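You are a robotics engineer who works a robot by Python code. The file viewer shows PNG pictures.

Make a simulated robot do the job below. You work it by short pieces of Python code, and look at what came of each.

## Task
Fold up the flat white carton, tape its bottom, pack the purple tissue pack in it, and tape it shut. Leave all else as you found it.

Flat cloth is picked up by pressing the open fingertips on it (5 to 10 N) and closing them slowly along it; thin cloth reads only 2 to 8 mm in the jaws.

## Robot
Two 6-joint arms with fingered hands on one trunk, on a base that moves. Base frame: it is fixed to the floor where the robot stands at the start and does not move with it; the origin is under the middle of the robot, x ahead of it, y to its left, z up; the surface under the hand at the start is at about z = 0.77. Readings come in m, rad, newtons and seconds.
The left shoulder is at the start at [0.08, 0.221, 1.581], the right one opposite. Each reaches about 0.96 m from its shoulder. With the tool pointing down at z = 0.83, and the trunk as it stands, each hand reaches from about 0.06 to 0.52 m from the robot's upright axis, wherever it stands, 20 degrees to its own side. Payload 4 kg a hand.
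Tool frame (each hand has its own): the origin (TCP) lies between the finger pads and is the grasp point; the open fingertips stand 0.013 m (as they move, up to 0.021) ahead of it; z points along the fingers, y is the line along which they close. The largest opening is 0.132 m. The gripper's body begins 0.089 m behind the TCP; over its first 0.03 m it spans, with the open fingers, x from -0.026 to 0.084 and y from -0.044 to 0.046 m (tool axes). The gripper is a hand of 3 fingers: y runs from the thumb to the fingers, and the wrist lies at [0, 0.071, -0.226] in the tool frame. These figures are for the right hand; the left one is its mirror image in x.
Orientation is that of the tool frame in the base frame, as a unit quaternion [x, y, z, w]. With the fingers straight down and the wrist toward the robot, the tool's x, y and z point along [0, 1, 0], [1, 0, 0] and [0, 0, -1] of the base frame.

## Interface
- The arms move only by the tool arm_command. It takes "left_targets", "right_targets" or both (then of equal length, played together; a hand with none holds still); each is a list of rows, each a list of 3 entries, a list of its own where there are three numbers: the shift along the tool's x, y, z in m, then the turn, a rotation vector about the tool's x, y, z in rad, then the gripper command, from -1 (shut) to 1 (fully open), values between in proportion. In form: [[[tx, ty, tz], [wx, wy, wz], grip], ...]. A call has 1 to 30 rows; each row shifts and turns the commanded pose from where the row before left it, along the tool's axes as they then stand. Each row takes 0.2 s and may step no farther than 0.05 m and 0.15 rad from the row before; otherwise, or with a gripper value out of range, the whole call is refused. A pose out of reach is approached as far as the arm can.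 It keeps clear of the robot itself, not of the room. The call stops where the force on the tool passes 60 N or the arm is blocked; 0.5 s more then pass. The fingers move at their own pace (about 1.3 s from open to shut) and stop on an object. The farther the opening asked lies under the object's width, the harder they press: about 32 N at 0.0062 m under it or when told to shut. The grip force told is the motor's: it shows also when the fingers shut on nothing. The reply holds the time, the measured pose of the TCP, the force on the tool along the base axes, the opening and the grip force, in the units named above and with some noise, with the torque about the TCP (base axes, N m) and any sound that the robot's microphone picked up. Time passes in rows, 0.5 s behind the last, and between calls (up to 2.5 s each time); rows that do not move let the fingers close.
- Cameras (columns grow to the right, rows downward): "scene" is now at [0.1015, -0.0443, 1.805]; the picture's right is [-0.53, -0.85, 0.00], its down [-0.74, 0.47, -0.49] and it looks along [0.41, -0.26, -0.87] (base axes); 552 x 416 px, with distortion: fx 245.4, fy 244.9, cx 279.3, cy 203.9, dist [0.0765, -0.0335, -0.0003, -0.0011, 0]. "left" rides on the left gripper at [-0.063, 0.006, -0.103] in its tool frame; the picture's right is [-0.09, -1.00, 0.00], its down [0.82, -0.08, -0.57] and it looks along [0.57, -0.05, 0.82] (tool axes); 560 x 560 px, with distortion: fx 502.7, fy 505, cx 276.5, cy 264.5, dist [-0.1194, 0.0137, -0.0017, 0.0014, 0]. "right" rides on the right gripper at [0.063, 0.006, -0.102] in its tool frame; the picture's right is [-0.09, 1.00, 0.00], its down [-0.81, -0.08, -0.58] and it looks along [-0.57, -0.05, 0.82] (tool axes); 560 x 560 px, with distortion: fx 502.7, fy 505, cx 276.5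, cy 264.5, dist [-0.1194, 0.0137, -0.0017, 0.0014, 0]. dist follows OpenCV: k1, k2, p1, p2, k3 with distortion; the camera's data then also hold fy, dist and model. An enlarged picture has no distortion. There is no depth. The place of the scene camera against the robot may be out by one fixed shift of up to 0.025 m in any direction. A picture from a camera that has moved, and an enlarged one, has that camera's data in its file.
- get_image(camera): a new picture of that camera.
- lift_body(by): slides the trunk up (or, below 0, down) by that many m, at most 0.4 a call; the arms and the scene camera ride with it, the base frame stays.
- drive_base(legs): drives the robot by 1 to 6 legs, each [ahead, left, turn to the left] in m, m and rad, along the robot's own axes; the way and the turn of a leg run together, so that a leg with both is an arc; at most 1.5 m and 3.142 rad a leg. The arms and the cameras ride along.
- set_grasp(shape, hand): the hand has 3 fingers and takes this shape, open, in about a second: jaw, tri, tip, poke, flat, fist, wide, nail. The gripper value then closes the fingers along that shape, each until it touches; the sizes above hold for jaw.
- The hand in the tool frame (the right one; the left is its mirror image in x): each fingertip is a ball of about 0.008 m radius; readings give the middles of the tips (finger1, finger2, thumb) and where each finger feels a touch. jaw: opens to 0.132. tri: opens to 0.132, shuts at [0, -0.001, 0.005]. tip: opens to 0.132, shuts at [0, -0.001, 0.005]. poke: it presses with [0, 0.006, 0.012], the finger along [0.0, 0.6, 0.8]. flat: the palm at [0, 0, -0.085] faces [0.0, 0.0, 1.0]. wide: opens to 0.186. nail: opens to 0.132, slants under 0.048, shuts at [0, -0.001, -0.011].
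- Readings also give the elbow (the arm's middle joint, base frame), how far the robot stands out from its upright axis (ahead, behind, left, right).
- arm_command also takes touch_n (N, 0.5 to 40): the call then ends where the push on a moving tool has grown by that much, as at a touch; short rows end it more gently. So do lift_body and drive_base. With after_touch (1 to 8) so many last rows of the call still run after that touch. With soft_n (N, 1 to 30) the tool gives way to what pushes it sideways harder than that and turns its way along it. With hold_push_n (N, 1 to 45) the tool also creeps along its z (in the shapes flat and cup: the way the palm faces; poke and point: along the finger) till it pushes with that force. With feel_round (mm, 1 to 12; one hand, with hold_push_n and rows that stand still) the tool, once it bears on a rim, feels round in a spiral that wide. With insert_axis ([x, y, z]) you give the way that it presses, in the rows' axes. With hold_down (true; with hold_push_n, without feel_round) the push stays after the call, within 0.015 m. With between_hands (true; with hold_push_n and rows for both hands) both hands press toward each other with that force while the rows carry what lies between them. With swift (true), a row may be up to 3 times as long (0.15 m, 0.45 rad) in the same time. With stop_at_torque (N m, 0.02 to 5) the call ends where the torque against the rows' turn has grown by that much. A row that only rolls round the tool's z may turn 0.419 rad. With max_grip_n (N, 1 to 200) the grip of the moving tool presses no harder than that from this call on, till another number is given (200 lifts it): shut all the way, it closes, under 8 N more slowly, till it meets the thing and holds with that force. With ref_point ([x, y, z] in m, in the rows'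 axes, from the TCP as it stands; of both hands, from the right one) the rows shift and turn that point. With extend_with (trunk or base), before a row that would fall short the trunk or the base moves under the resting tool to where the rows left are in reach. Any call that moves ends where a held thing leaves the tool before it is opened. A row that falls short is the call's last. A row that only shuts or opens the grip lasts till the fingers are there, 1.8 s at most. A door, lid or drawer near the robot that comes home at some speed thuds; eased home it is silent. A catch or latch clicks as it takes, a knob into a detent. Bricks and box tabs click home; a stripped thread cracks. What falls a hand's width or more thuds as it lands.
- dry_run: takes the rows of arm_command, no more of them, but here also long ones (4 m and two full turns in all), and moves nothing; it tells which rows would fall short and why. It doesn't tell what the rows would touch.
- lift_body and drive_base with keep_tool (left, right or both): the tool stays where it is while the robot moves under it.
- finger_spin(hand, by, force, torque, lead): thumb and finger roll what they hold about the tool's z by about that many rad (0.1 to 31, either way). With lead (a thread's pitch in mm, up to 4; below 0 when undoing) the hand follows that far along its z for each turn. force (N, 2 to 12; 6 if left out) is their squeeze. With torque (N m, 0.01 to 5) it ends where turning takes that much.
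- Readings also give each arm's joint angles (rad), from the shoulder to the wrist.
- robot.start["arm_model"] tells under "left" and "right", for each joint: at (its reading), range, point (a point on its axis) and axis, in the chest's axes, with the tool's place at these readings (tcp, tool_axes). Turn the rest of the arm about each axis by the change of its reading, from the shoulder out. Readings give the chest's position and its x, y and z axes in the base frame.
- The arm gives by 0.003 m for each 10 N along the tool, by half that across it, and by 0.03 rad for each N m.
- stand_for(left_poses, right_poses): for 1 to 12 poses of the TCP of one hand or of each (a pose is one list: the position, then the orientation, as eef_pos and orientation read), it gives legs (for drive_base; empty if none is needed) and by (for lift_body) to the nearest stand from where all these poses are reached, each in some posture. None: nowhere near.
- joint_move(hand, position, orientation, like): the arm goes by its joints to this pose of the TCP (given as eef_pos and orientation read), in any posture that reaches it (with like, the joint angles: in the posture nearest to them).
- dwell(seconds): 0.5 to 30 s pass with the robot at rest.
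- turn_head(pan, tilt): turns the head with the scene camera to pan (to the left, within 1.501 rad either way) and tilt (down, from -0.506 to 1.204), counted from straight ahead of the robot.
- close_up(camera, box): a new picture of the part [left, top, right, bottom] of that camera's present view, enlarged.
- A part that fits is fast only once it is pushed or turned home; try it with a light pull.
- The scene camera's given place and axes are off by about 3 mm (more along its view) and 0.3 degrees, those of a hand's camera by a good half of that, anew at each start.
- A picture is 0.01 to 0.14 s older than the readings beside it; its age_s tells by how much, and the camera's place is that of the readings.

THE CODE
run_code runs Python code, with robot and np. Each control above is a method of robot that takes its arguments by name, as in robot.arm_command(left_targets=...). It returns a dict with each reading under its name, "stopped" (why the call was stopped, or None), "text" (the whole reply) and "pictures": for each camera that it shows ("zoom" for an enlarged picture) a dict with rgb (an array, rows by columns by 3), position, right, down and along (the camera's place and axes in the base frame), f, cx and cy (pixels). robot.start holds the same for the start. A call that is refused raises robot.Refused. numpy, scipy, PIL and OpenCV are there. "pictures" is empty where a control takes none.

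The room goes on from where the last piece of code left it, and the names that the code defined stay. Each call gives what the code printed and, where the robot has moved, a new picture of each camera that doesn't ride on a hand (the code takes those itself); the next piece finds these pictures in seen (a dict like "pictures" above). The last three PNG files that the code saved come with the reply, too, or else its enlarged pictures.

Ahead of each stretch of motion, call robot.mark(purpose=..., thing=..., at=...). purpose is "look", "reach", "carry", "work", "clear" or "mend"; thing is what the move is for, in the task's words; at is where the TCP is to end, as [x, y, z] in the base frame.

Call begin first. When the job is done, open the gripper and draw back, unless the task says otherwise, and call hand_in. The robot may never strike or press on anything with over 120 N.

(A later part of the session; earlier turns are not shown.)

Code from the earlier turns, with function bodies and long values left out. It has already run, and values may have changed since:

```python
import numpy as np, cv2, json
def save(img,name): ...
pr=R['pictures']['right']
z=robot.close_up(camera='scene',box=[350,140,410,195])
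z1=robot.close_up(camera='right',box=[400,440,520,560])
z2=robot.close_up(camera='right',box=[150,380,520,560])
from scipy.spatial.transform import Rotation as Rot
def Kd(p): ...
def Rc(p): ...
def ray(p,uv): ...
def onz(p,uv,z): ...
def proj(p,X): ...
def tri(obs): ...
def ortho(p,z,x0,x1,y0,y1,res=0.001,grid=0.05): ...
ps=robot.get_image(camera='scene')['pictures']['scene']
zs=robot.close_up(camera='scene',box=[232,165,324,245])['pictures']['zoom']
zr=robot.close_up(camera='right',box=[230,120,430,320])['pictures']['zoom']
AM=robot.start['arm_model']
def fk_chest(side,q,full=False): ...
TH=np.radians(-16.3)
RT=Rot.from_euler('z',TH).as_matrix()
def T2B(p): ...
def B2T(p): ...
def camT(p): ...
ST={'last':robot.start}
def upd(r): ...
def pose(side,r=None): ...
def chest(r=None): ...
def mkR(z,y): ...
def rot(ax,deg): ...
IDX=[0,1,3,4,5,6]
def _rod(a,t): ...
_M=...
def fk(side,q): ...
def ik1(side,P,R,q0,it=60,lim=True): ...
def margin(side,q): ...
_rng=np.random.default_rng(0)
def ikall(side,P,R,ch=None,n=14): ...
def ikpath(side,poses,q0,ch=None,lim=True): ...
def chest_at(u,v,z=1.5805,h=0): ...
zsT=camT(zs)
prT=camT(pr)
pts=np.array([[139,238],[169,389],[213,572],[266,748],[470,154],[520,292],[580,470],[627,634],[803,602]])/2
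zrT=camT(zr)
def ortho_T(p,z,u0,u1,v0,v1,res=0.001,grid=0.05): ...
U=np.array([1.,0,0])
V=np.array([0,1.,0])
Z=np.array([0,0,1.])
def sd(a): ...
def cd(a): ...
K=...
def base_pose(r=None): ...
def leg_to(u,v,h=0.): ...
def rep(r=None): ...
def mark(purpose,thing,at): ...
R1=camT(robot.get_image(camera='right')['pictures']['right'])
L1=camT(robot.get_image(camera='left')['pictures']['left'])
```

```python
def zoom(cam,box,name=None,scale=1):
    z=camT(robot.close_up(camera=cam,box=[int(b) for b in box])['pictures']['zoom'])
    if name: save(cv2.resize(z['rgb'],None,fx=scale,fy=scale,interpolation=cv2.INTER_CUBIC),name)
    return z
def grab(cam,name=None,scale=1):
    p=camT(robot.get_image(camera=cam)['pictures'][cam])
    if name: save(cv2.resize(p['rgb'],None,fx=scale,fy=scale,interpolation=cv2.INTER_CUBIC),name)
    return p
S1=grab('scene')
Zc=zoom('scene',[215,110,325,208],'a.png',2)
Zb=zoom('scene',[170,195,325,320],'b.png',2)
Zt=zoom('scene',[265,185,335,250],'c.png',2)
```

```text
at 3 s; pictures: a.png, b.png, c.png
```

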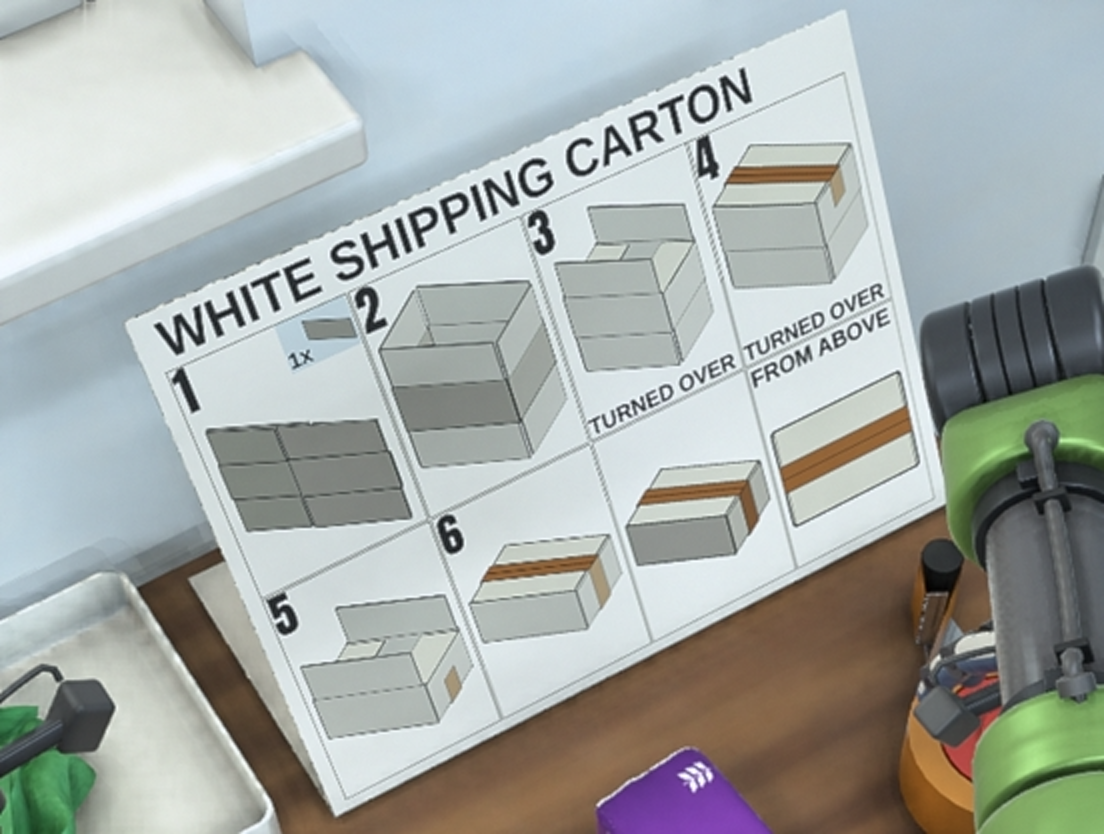

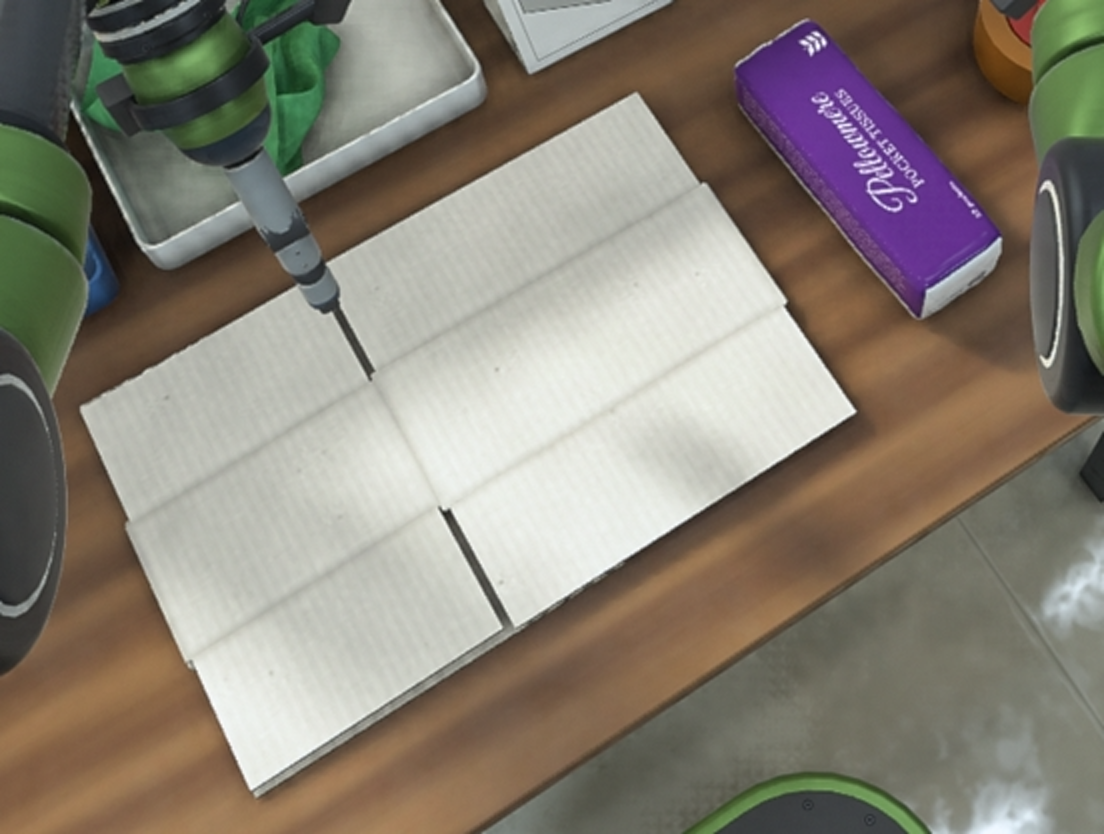

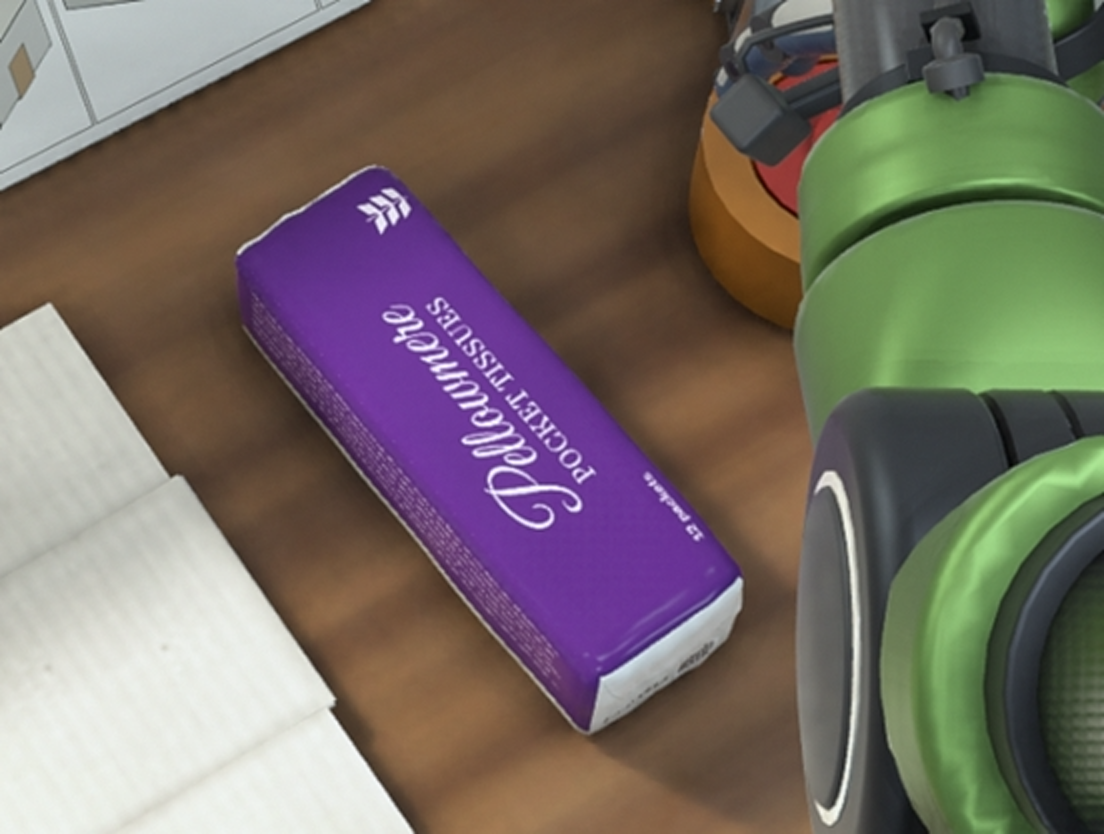

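```python
h=lambda x,y:(x/2,y/2)
def T(name,obs):
    X,e=tri(obs); print(name,X,np.round(e,4)); return X
T('R near flap corner',[(Zb,h(856,411)),(zrT,(75,259))])
T('R fold near',[(Zb,h(787,303)),(zrT,(473,342))])
T('L fold near',[(Zb,h(189,664)),(zsT,h(213,570)),(L1,(426,285))])
T('L fold far',[(Zb,h(126,523)),(zsT,h(169,389)),(L1,(312,278))])
T('D far',[(Zb,h(372,379)),(zsT,h(520,294)),(L1,(346,65))])
T('D near',[(Zb,h(444,510)),(zsT,h(581,472)),(L1,(495,82))])
T('L far flap corner',[(Zb,h(80,409)),(zsT,h(139,238)),(L1,(205,268))])
print('scene only')
T('L fold near',[(Zb,h(189,664)),(zsT,h(213,570))])
T('D far',[(Zb,h(372,379)),(zsT,h(520,294))])
print(onz(Zb,[h(706,183),h(787,303),h(856,411),h(637,93)],0.79))
print('table corner',tri([(prT,(119,516)),(R1,(85,345))]))
P,R=pose('left'); tips=P+np.array(ST['last']['left_fingertips'])@R.T; print(proj(Zb,tips)*2)
Zg=zoom('right',[270,50,560,340],'a.png',2)
Zh=zoom('right',[90,150,350,410],'b.png',2)
Zc2=zoom('scene',[255,120,310,180],'c.png',2)
```

```text
R near flap corner [ 0.5373 -0.4137  0.8084] [0.0025 0.0025]
R fold near [ 0.6129 -0.4129  0.8179] [0.0012 0.0012]
L fold near [ 0.6275 -0.0018  0.7708] [0.0018 0.0036 0.005 ]
L fold far [ 0.7246 -0.0013  0.7711] [0.002 0.003 0.005]
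D far [ 0.7249 -0.1713  0.7796] [0.0027 0.0035 0.0058]
D near [ 0.6265 -0.1723  0.7793] [0.0028 0.0031 0.005 ]
L far flap corner [ 0.8117 -0.003   0.7684] [0.0016 0.003  0.0035]
scene only
L fold near [ 0.6264 -0.0004  0.7776] [0.0011 0.0011]
D far [ 0.7225 -0.1683  0.7868] [0.0008 0.0008]
[[ 0.7243 -0.4191  0.79  ]
 [ 0.6229 -0.4188  0.79  ]
 [ 0.5394 -0.4165  0.79  ]
 [ 0.8087 -0.4144  0.79  ]]
table corner (array([ 0.4584, -0.8241,  0.7659]), [0.00047105832923334225, 0.0004710583292332497])
[[248.7874  59.6038]
 [208.4988  80.3549]
 [343.0045 279.55  ]]
at 3 s; pictures: a.png, b.png, c.png
```

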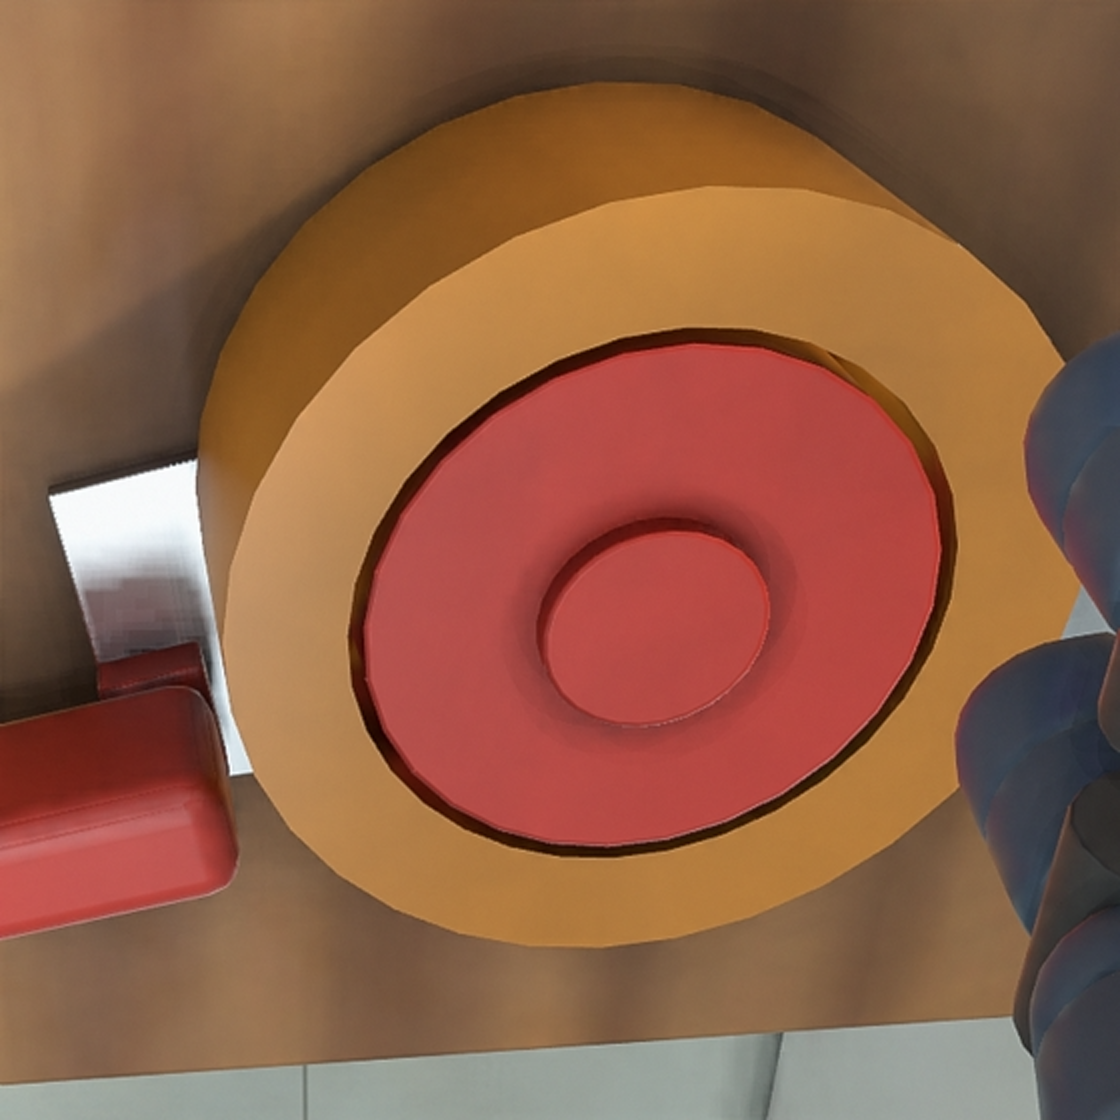

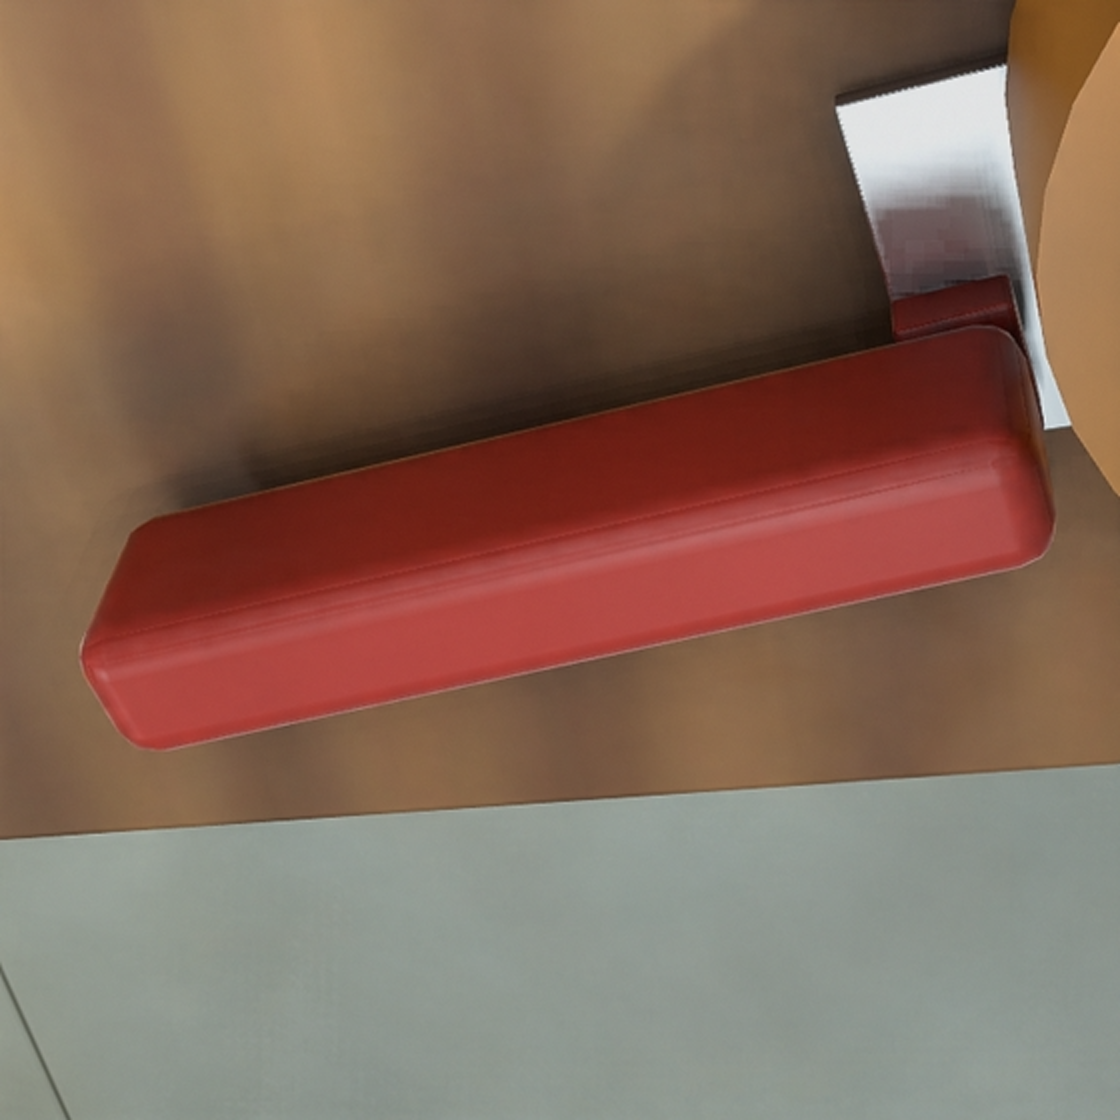

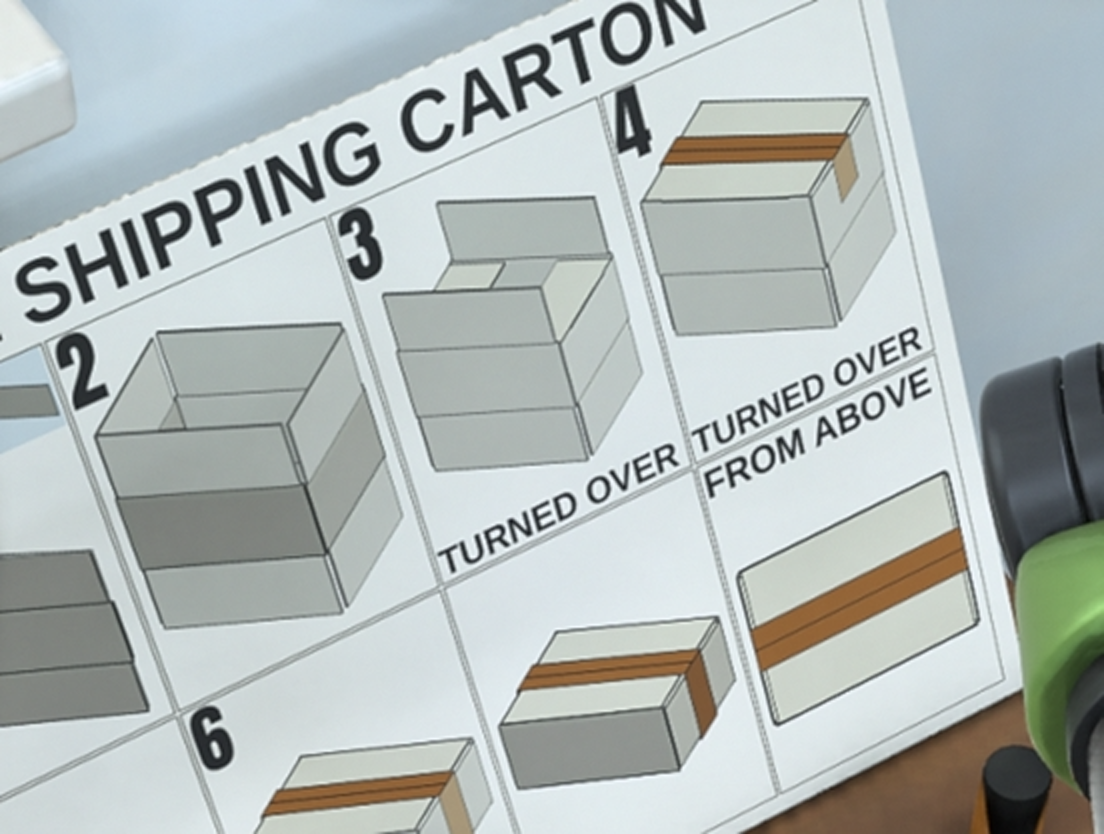

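```python
from scipy.optimize import least_squares
Zf=zoom('scene',[196,226,232,256],'a.png',2)
P,R=pose('left'); tips=P+np.array(ST['last']['left_fingertips'])@R.T; print(proj(Zf,tips)*2,Zf['f'])
ZL=zoom('left',[190,20,550,380],'b.png',2)
ZL2=zoom('left',[190,20,370,200],'c.png',2)
```

```text
[[ 241.2546 -613.2577]
 [  75.1747 -527.7164]
 [ 629.6418  293.4173]] 3419.0
at 3 s; pictures: a.png, b.png, c.png
```

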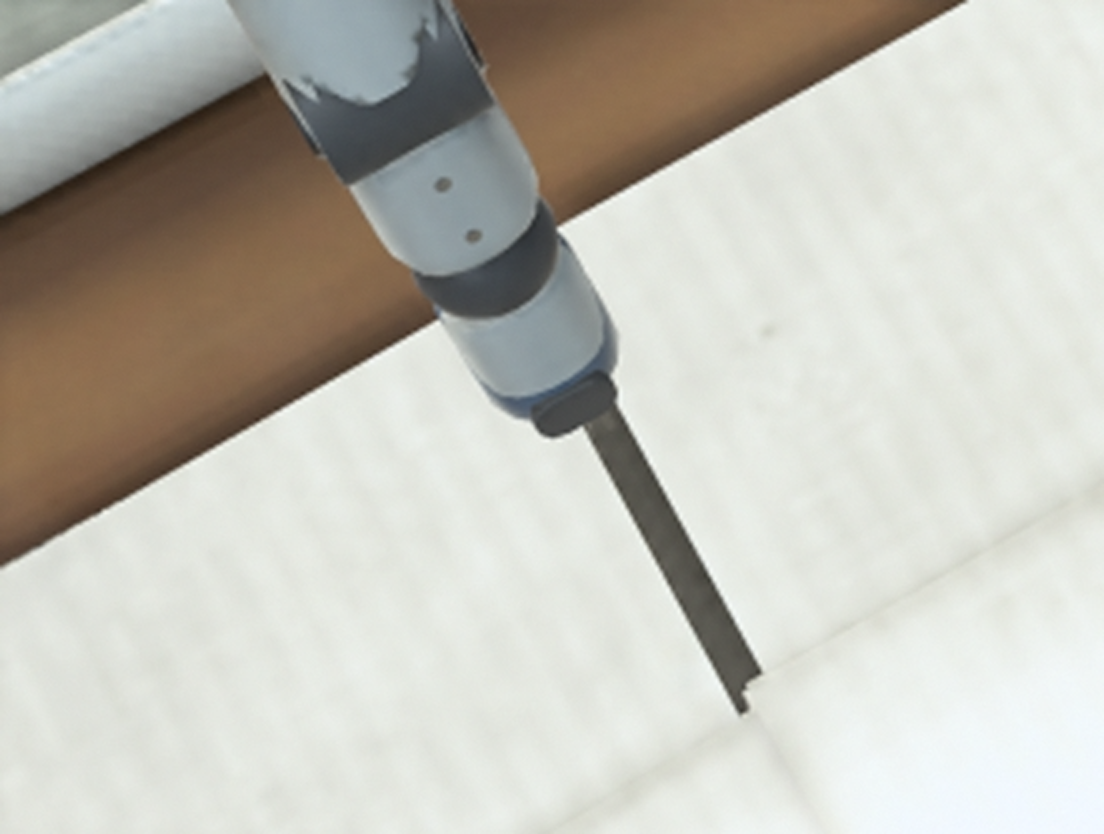

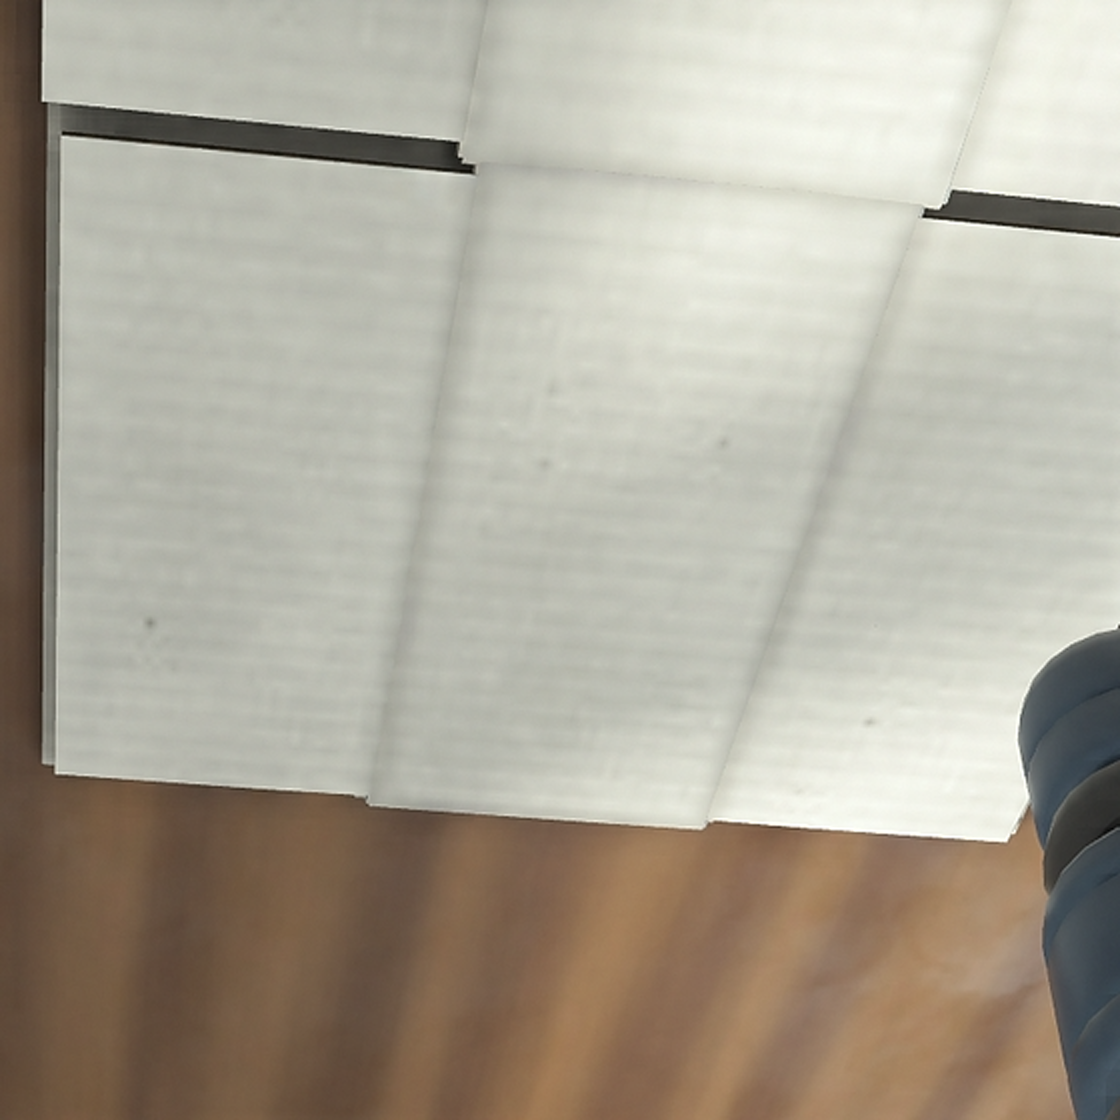

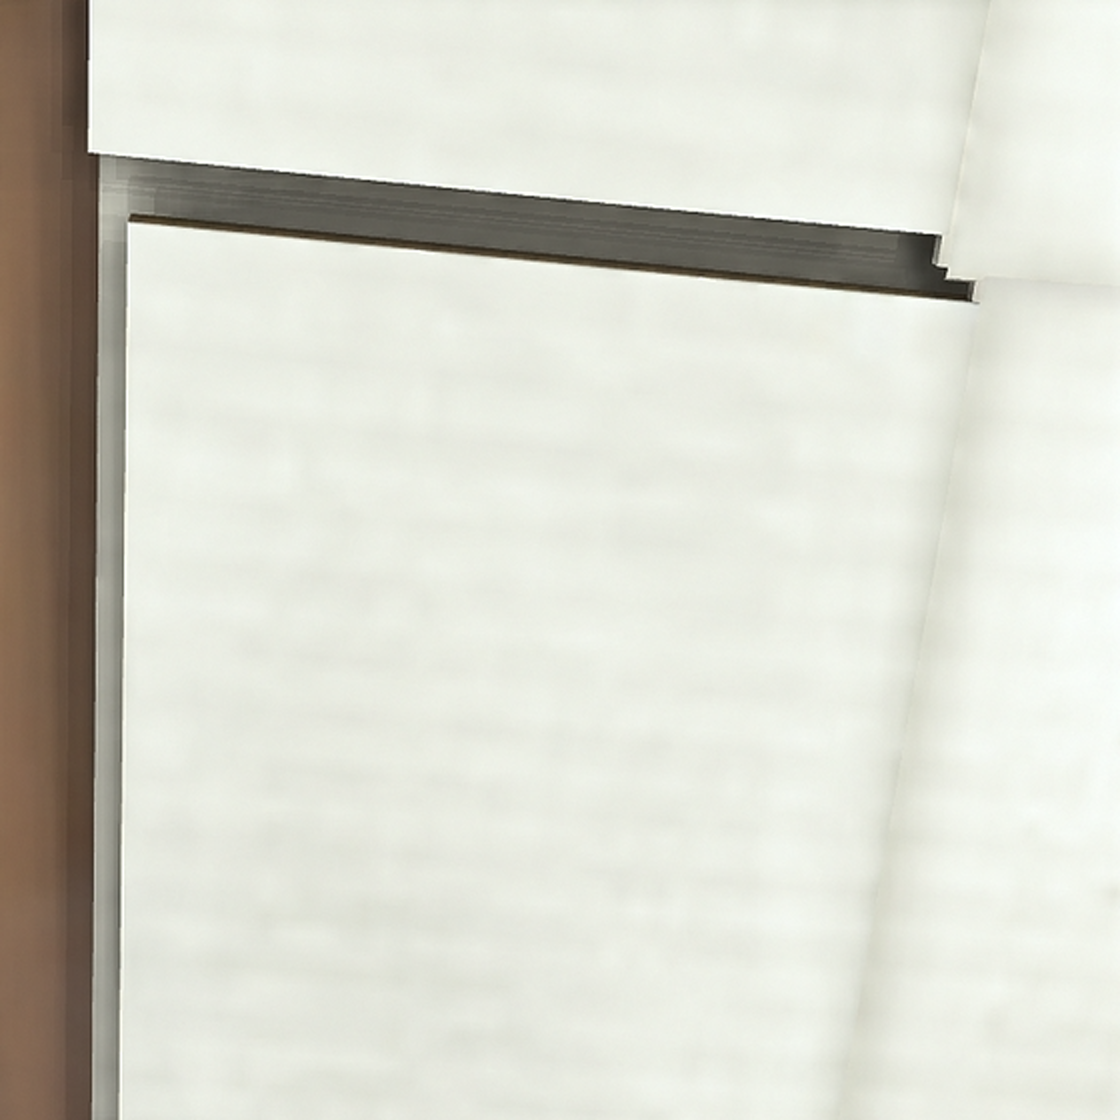

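```python
def shifted(p,d,hd):
    q=dict(p); q['position']=np.array(p['position'])+rot(Z,np.degrees(hd))@d; return q
h0=-TH+0.002; h1=base_pose()[2]
OB={'Lfn':[(Zb,h(189,664),h1),(zsT,h(213,570),h0),(ZL,h(706,829),None)],
'Lff':[(Zb,h(126,523),h1),(zsT,h(169,389),h0),(ZL,h(368,805),None)],
'Dfar':[(Zf,h(745,705),h1),(zsT,h(520,294),h0),(ZL,h(474,170),None)],
'sp1':[(Zb,h(166,398),h1),(zsT,h(250,252),h0),(ZL,h(150,623),None)],
'sp2':[(Zb,h(270,673),h1),(zsT,h(317,607),h0),(ZL,h(871,722),None)],
'flapD':[(Zb,h(328,262),h1),(zsT,h(480,144),h0),(ZL,h(42,101),None)],
'Rflap':[(Zb,h(856,411),h1),(zrT,(75,259),None)],
'Rfn':[(Zb,h(787,303),h1),(zrT,(473,342),None)]}
del OB['flapD']
def res(d):
    out=[]
    for k,ob in OB.items():
        o=[(shifted(p,d,hd) if hd is not None else p,uv) for p,uv,hd in ob]; X,e=tri(o); out+=e
        if k=='Rflap': pass
    out+=list((proj(shifted(Zf,d,h1),tips[2])[0]-np.array(h(548,365)))/3419*0.85*2)
    return np.array(out)
s=least_squares(res,np.array([0.001,0.001,0.001])); print(s.x,np.round(s.fun,4))
for k,ob in OB.items(): T(k,[(shifted(p,s.x,hd) if hd is not None else p,uv) for p,uv,hd in ob])
```

```text
[ 0.0015 -0.0125  0.0014] [ 0.0028  0.0025  0.0004  0.0013  0.0026  0.0013  0.0023  0.002   0.0003  0.0016  0.003   0.0014  0.0021  0.0022  0.0004  0.0011  0.0011  0.0005
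  0.0005 -0.0004 -0.0022]
Lfn [ 0.6292 -0.0125  0.7801] [0.0028 0.0025 0.0004]
Lff [ 0.7241 -0.013   0.7828] [0.0013 0.0026 0.0013]
Dfar [ 0.7241 -0.1797  0.7917] [0.0023 0.002  0.0003]
sp1 [ 0.785  -0.0648  0.7846] [0.0016 0.003  0.0014]
sp2 [ 0.5976 -0.0522  0.7835] [0.0021 0.0022 0.0004]
Rflap [ 0.542  -0.4306  0.7819] [0.0011 0.0011]
Rfn [ 0.6269 -0.4335  0.7819] [0.0005 0.0005]
at 3 s; pictures: none, as the robot has not moved
```

```python
DS=np.array([0.0015,-0.0125,0.0])
def fixS(p,hd=None): return shifted(p,DS,base_pose()[2] if hd is None else hd)
z0=fixS(camT(z['pictures']['zoom']),h0); zz1=camT(z1['pictures']['zoom']); zz2=camT(z2['pictures']['zoom'])
Zk=zoom('scene',[303,168,327,198],'a.png',2)
Zk=fixS(Zk)
T('hub top',[(z0,(264,216)),(zz2,(338,505)),(Zg,h(655,628))])
T('hub top hand cams',[(zz2,(338,505)),(Zg,h(655,628))])
T('plate corner',[(zz2,(207,404)),(Zh,h(837,103))])
T('roller top',[(z0,(239,79)),(fixS(Zc),h(942,556)),(zz2,(486,548))])
save(cv2.resize(zz2['rgb'][340:560,:],None,fx=2.2,fy=2.2,interpolation=cv2.INTER_CUBIC),'b.png')
save(cv2.resize(z0['rgb'][40:200,160:300],None,fx=6,fy=6,interpolation=cv2.INTER_CUBIC),'c.png')
```

```text
hub top [ 0.694  -0.6975  0.8282] [0.0065 0.0032 0.0039]
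hub top hand cams [ 0.6924 -0.701   0.8241] [0.0008 0.0008]
plate corner [ 0.6157 -0.7003  0.77  ] [0.0004 0.0004]
roller top [ 0.8097 -0.74    0.823 ] [0.0051 0.     0.0051]
at 3 s; pictures: a.png, b.png, c.png
```

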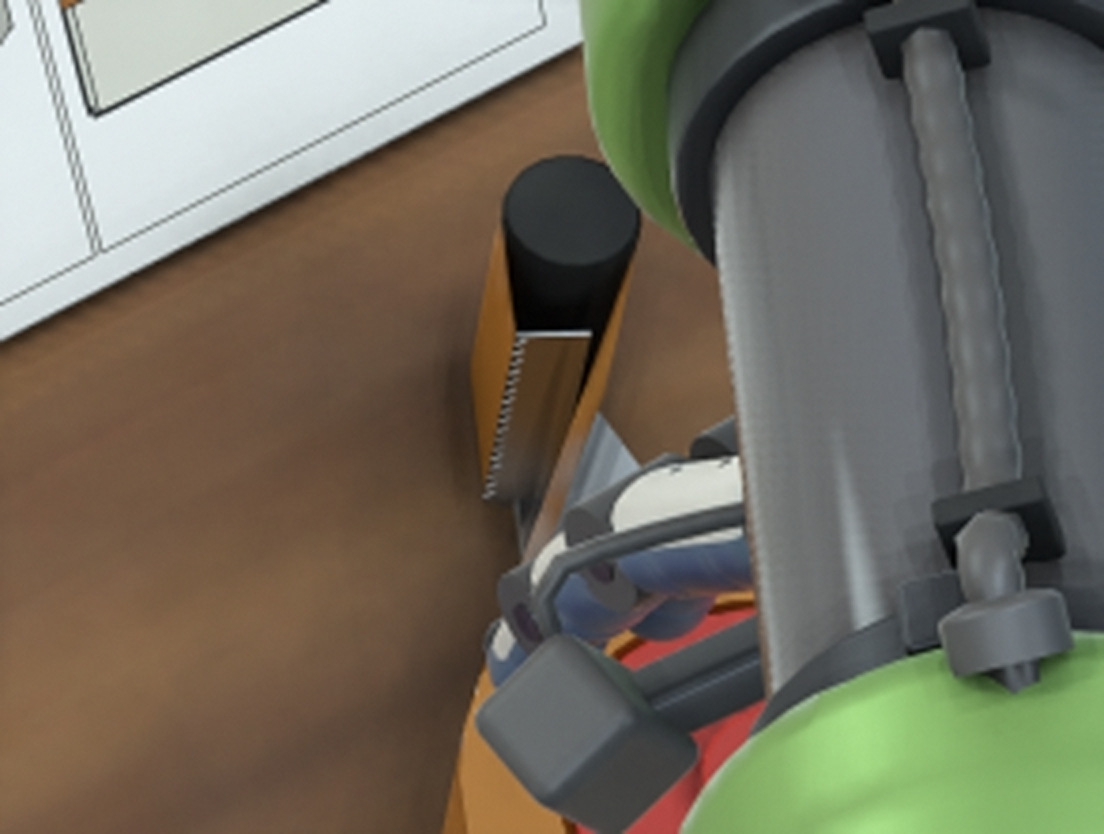

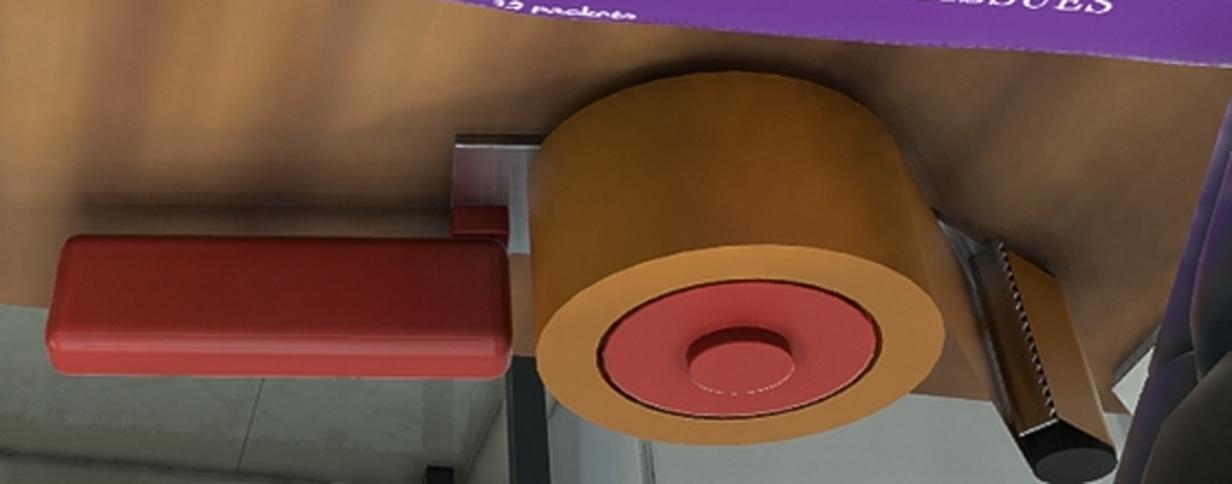

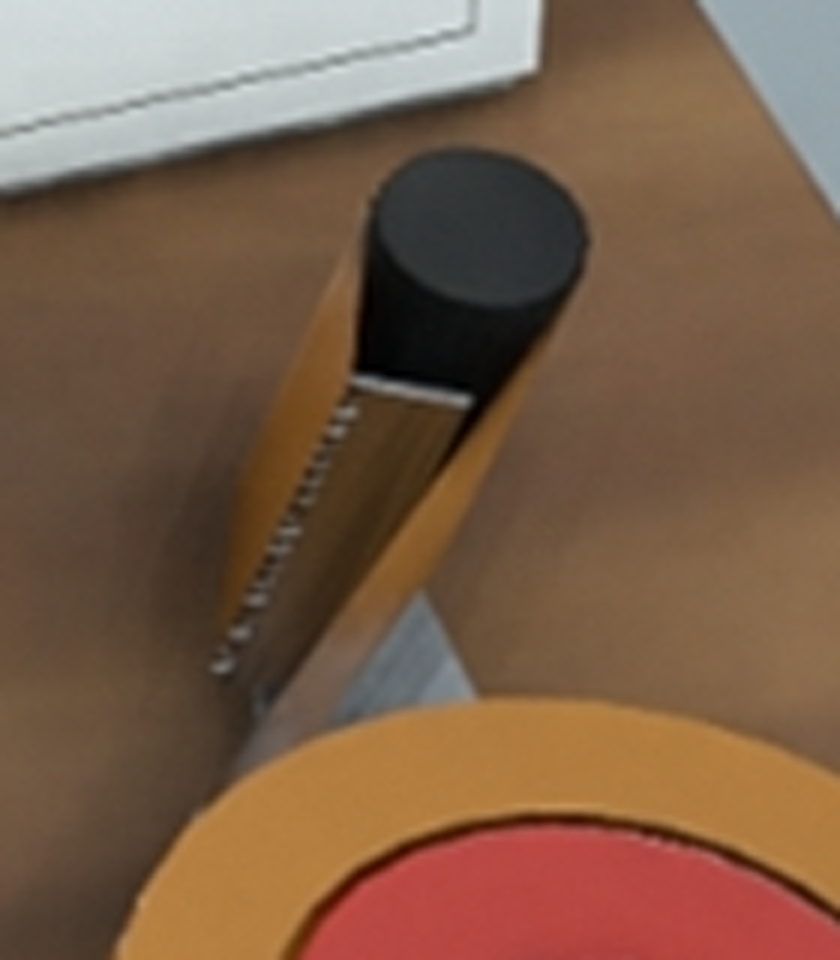

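```python
ims=[ortho(p,0.821,0.74,0.85,-0.79,-0.68,0.0002,0.01) for p in (z0,Zk,zz1,zz2)]
save(np.vstack([np.hstack(ims[:2]),np.hstack(ims[2:])]),'a.png')
ims=[ortho(R1,0.821,0.46,0.85,-0.80,-0.60,0.0005,0.02),ortho(R1,0.81,0.46,0.85,-0.80,-0.60,0.0005,0.02),ortho(prT,0.81,0.46,0.85,-0.80,-0.60,0.0005,0.02)]
save(np.hstack(ims),'b.png')
print('teeth top',onz(zz1,[(328,504),(279,524)],0.821),'teeth bottom',onz(zz1,[(257,277)],0.773))
print(tri([(zz1,(328,504)),(Zk,h(520,333))]),tri([(zz1,(279,524)),(Zk,h(590,333))]))
```

```text
teeth top [[ 0.7922 -0.721   0.821 ]
 [ 0.7856 -0.7318  0.821 ]] teeth bottom [[ 0.7896 -0.7168  0.773 ]]
(array([ 0.7921, -0.7179,  0.8225]), [0.0016127995312062795, 0.0016127995312063914]) (array([ 0.7853, -0.728 ,  0.8228]), [0.0017477705200066157, 0.001747770520006536])
at 3 s; pictures: a.png, b.png
```

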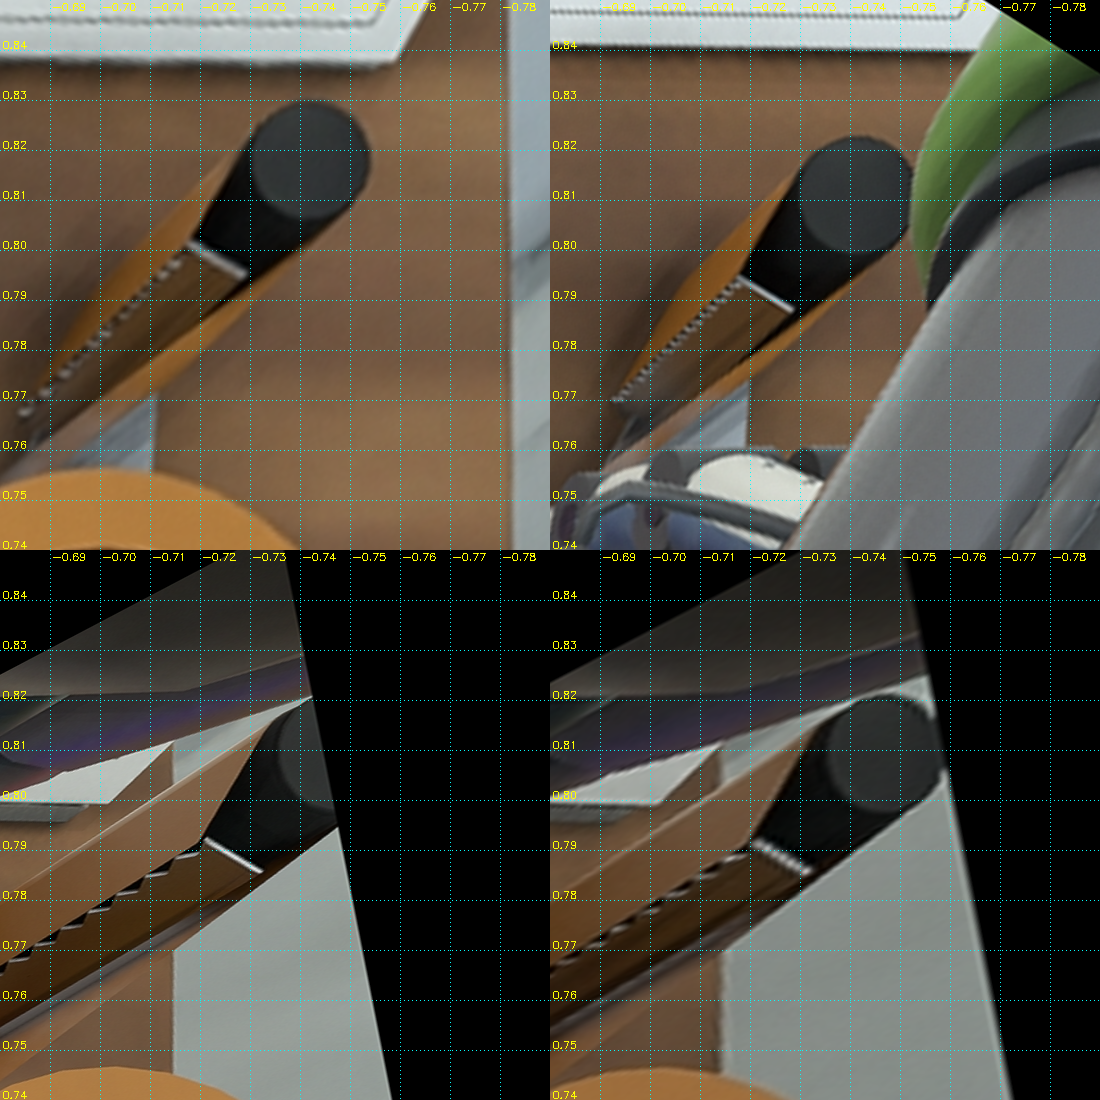

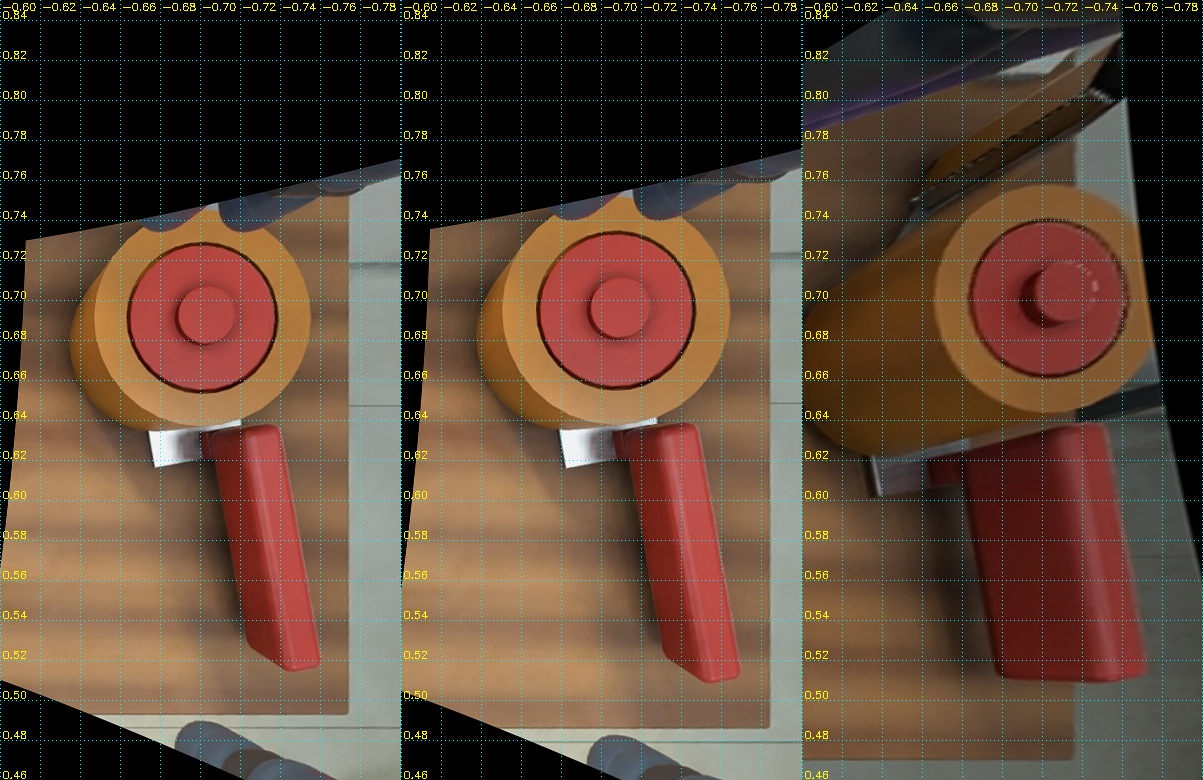

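```python
def toolview(p,side,x,res=0.0004,yr=(-0.11,0.11),zr=(-0.09,0.03),r=None):
    P,R=pose(side,r); ys=np.arange(yr[0],yr[1],res); zs_=np.arange(zr[0],zr[1],res)
    Zg_,Yg=np.meshgrid(zs_,ys,indexing='ij'); X=P+np.stack([np.full_like(Yg,x),Yg,Zg_],-1).reshape(-1,3)@R.T
    uv=proj(p,X).reshape(len(zs_),len(ys),2).astype(np.float32)
    im=cv2.remap(np.asarray(p['rgb']).astype(np.uint8),uv[...,0],uv[...,1],cv2.INTER_LINEAR).copy()
    for y in np.arange(-0.1,0.101,0.02): c=int((y-yr[0])/res); im[::4,c:c+1]=(0,255,255); cv2.putText(im,'%.2f'%y,(c+2,10),0,0.35,(255,255,0),1)
    for zz in np.arange(-0.08,0.021,0.02): rr=int((zz-zr[0])/res); im[rr:rr+1,::4]=(0,255,255); cv2.putText(im,'%.2f'%zz,(2,rr-2),0,0.35,(255,255,0),1)
    return im
save(np.vstack([toolview(R1,'right',0.0),toolview(R1,'right',0.012)]),'a.png')
def Rin(side,tau,psi=0,yaw=0):
    # tool pointing inward, tau from straight down; psi roll: 0 = fingers on top, 90 = fingers toward the robot
    sg=1 if side=='right' else -1
    zt=np.array([0,sg*sd(tau),-cd(tau)]); y0=np.array([0,sg*cd(tau),sd(tau)])
    return rot(Z,yaw)@mkR(zt,cd(psi)*y0-sd(psi)*U)
qL=np.array(ST['last']['left_joint angles']); qR=np.array(ST['last']['right_joint angles'])
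for zc in (1.58,1.53,1.48,1.44):
    ch=chest_at(0.2,-0.15,zc); print('chest',zc)
    for nm,s,P,R in [('Lstop','left',[.676,.0,.785],Rin('left',45)),('Lflat','left',[.676,.0,.82],Rin('left',65)),('R0','right',[.676,-.38,.79],Rin('right',10)),('R90','right',[.676,-.2,.945],Rin('right',10)),('R120','right',[.676,-.12,.92],Rin('right',10)),('R120b','right',[.676,-.12,.95],Rin('right',40)),
        ('Lp-35','left',[.676,.0,.853],Rin('left',90,-35)),('Rp-35','right',[.676,-.28,.853],Rin('right',90,-35)),('Lp55','left',[.65,-.05,.90],Rin('left',90,55)),('Rp55','right',[.65,-.33,.90],Rin('right',90,55))]:
        sol=[q for q in ikall(s,P,R,ch,n=14) if q[5]<0]
        print('  ',nm,[(np.round(q[IDX],2).tolist(),round(margin(s,q),2)) for q in sol])
```

```text
chest 1.58
   Lstop [([0.1, 0.31, 0.6, 0.11, -0.92, -1.74], 0.57)]
   Lflat []
   R0 [([-0.06, 0.2, 0.87, -0.57, -1.17, -1.26], 0.83)]
   R90 [([-0.47, 0.17, 1.4, -0.47, -1.8, -1.15], 0.21)]
   R120 [([-0.62, 0.31, 1.14, -0.43, -1.75, -0.96], 0.25)]
   R120b [([-0.39, 0.13, 1.42, 0.0, -1.55, -1.18], 0.46)]
   Lp-35 []
   Rp-35 []
   Lp55 []
   Rp55 []
chest 1.53
   Lstop [([0.1, 0.16, 0.99, 0.09, -1.17, -1.71], 0.84)]
   Lflat [([0.26, 0.24, 0.84, 0.45, -1.23, -2.01], 0.78)]
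   R0 [([-0.06, 0.11, 1.16, -0.54, -1.34, -1.37], 0.67)]
   R90 [([-0.47, 0.17, 1.55, -0.5, -1.93, -1.23], 0.08)]
   R120 [([-0.62, 0.29, 1.32, -0.44, -1.9, -1.03], 0.11)]
   R120b [([-0.39, 0.12, 1.58, 0.0, -1.7, -1.18], 0.31)]
   Lp-35 []
   Rp-35 []
   Lp55 []
   Rp55 []
chest 1.48
   Lstop [([0.1, 0.09, 1.24, 0.09, -1.35, -1.69], 0.66)]
   Lflat [([0.26, 0.15, 1.13, 0.43, -1.41, -1.93], 0.6)]
   R0 [([-0.06, 0.06, 1.37, -0.52, -1.48, -1.45], 0.53)]
   R90 []
   R120 []
   R120b [([-0.39, 0.13, 1.71, 0.0, -1.84, -1.18], 0.17)]
   Lp-35 []
   Rp-35 []
   Lp55 [([0.33, -0.03, 1.22, 1.3, -1.19, -2.93], 0.07)]
   Rp55 [([0.53, 0.06, 1.11, 1.24, -1.37, -3.0], 0.0)]
chest 1.44
   Lstop [([0.1, 0.06, 1.4, 0.09, -1.47, -1.68], 0.53)]
   Lflat [([0.26, 0.1, 1.31, 0.42, -1.53, -1.87], 0.47)]
   R0 [([-0.06, 0.04, 1.51, -0.52, -1.59, -1.52], 0.42)]
   R90 []
   R120 []
   R120b [([-0.39, 0.15, 1.8, 0.0, -1.95, -1.18], 0.05)]
   Lp-35 [([0.34, 0.4, 0.66, 0.67, -1.85, -1.71], 0.16)]
   Rp-35 [([0.3, 0.37, 0.72, 0.7, -1.84, -1.66], 0.17)]
   Lp55 [([0.33, -0.08, 1.4, 1.25, -1.23, -2.8], 0.21)]
   Rp55 [([0.53, 0.01, 1.3, 1.22, -1.41, -2.87], 0.13)]
at 3 s; pictures: a.png
```

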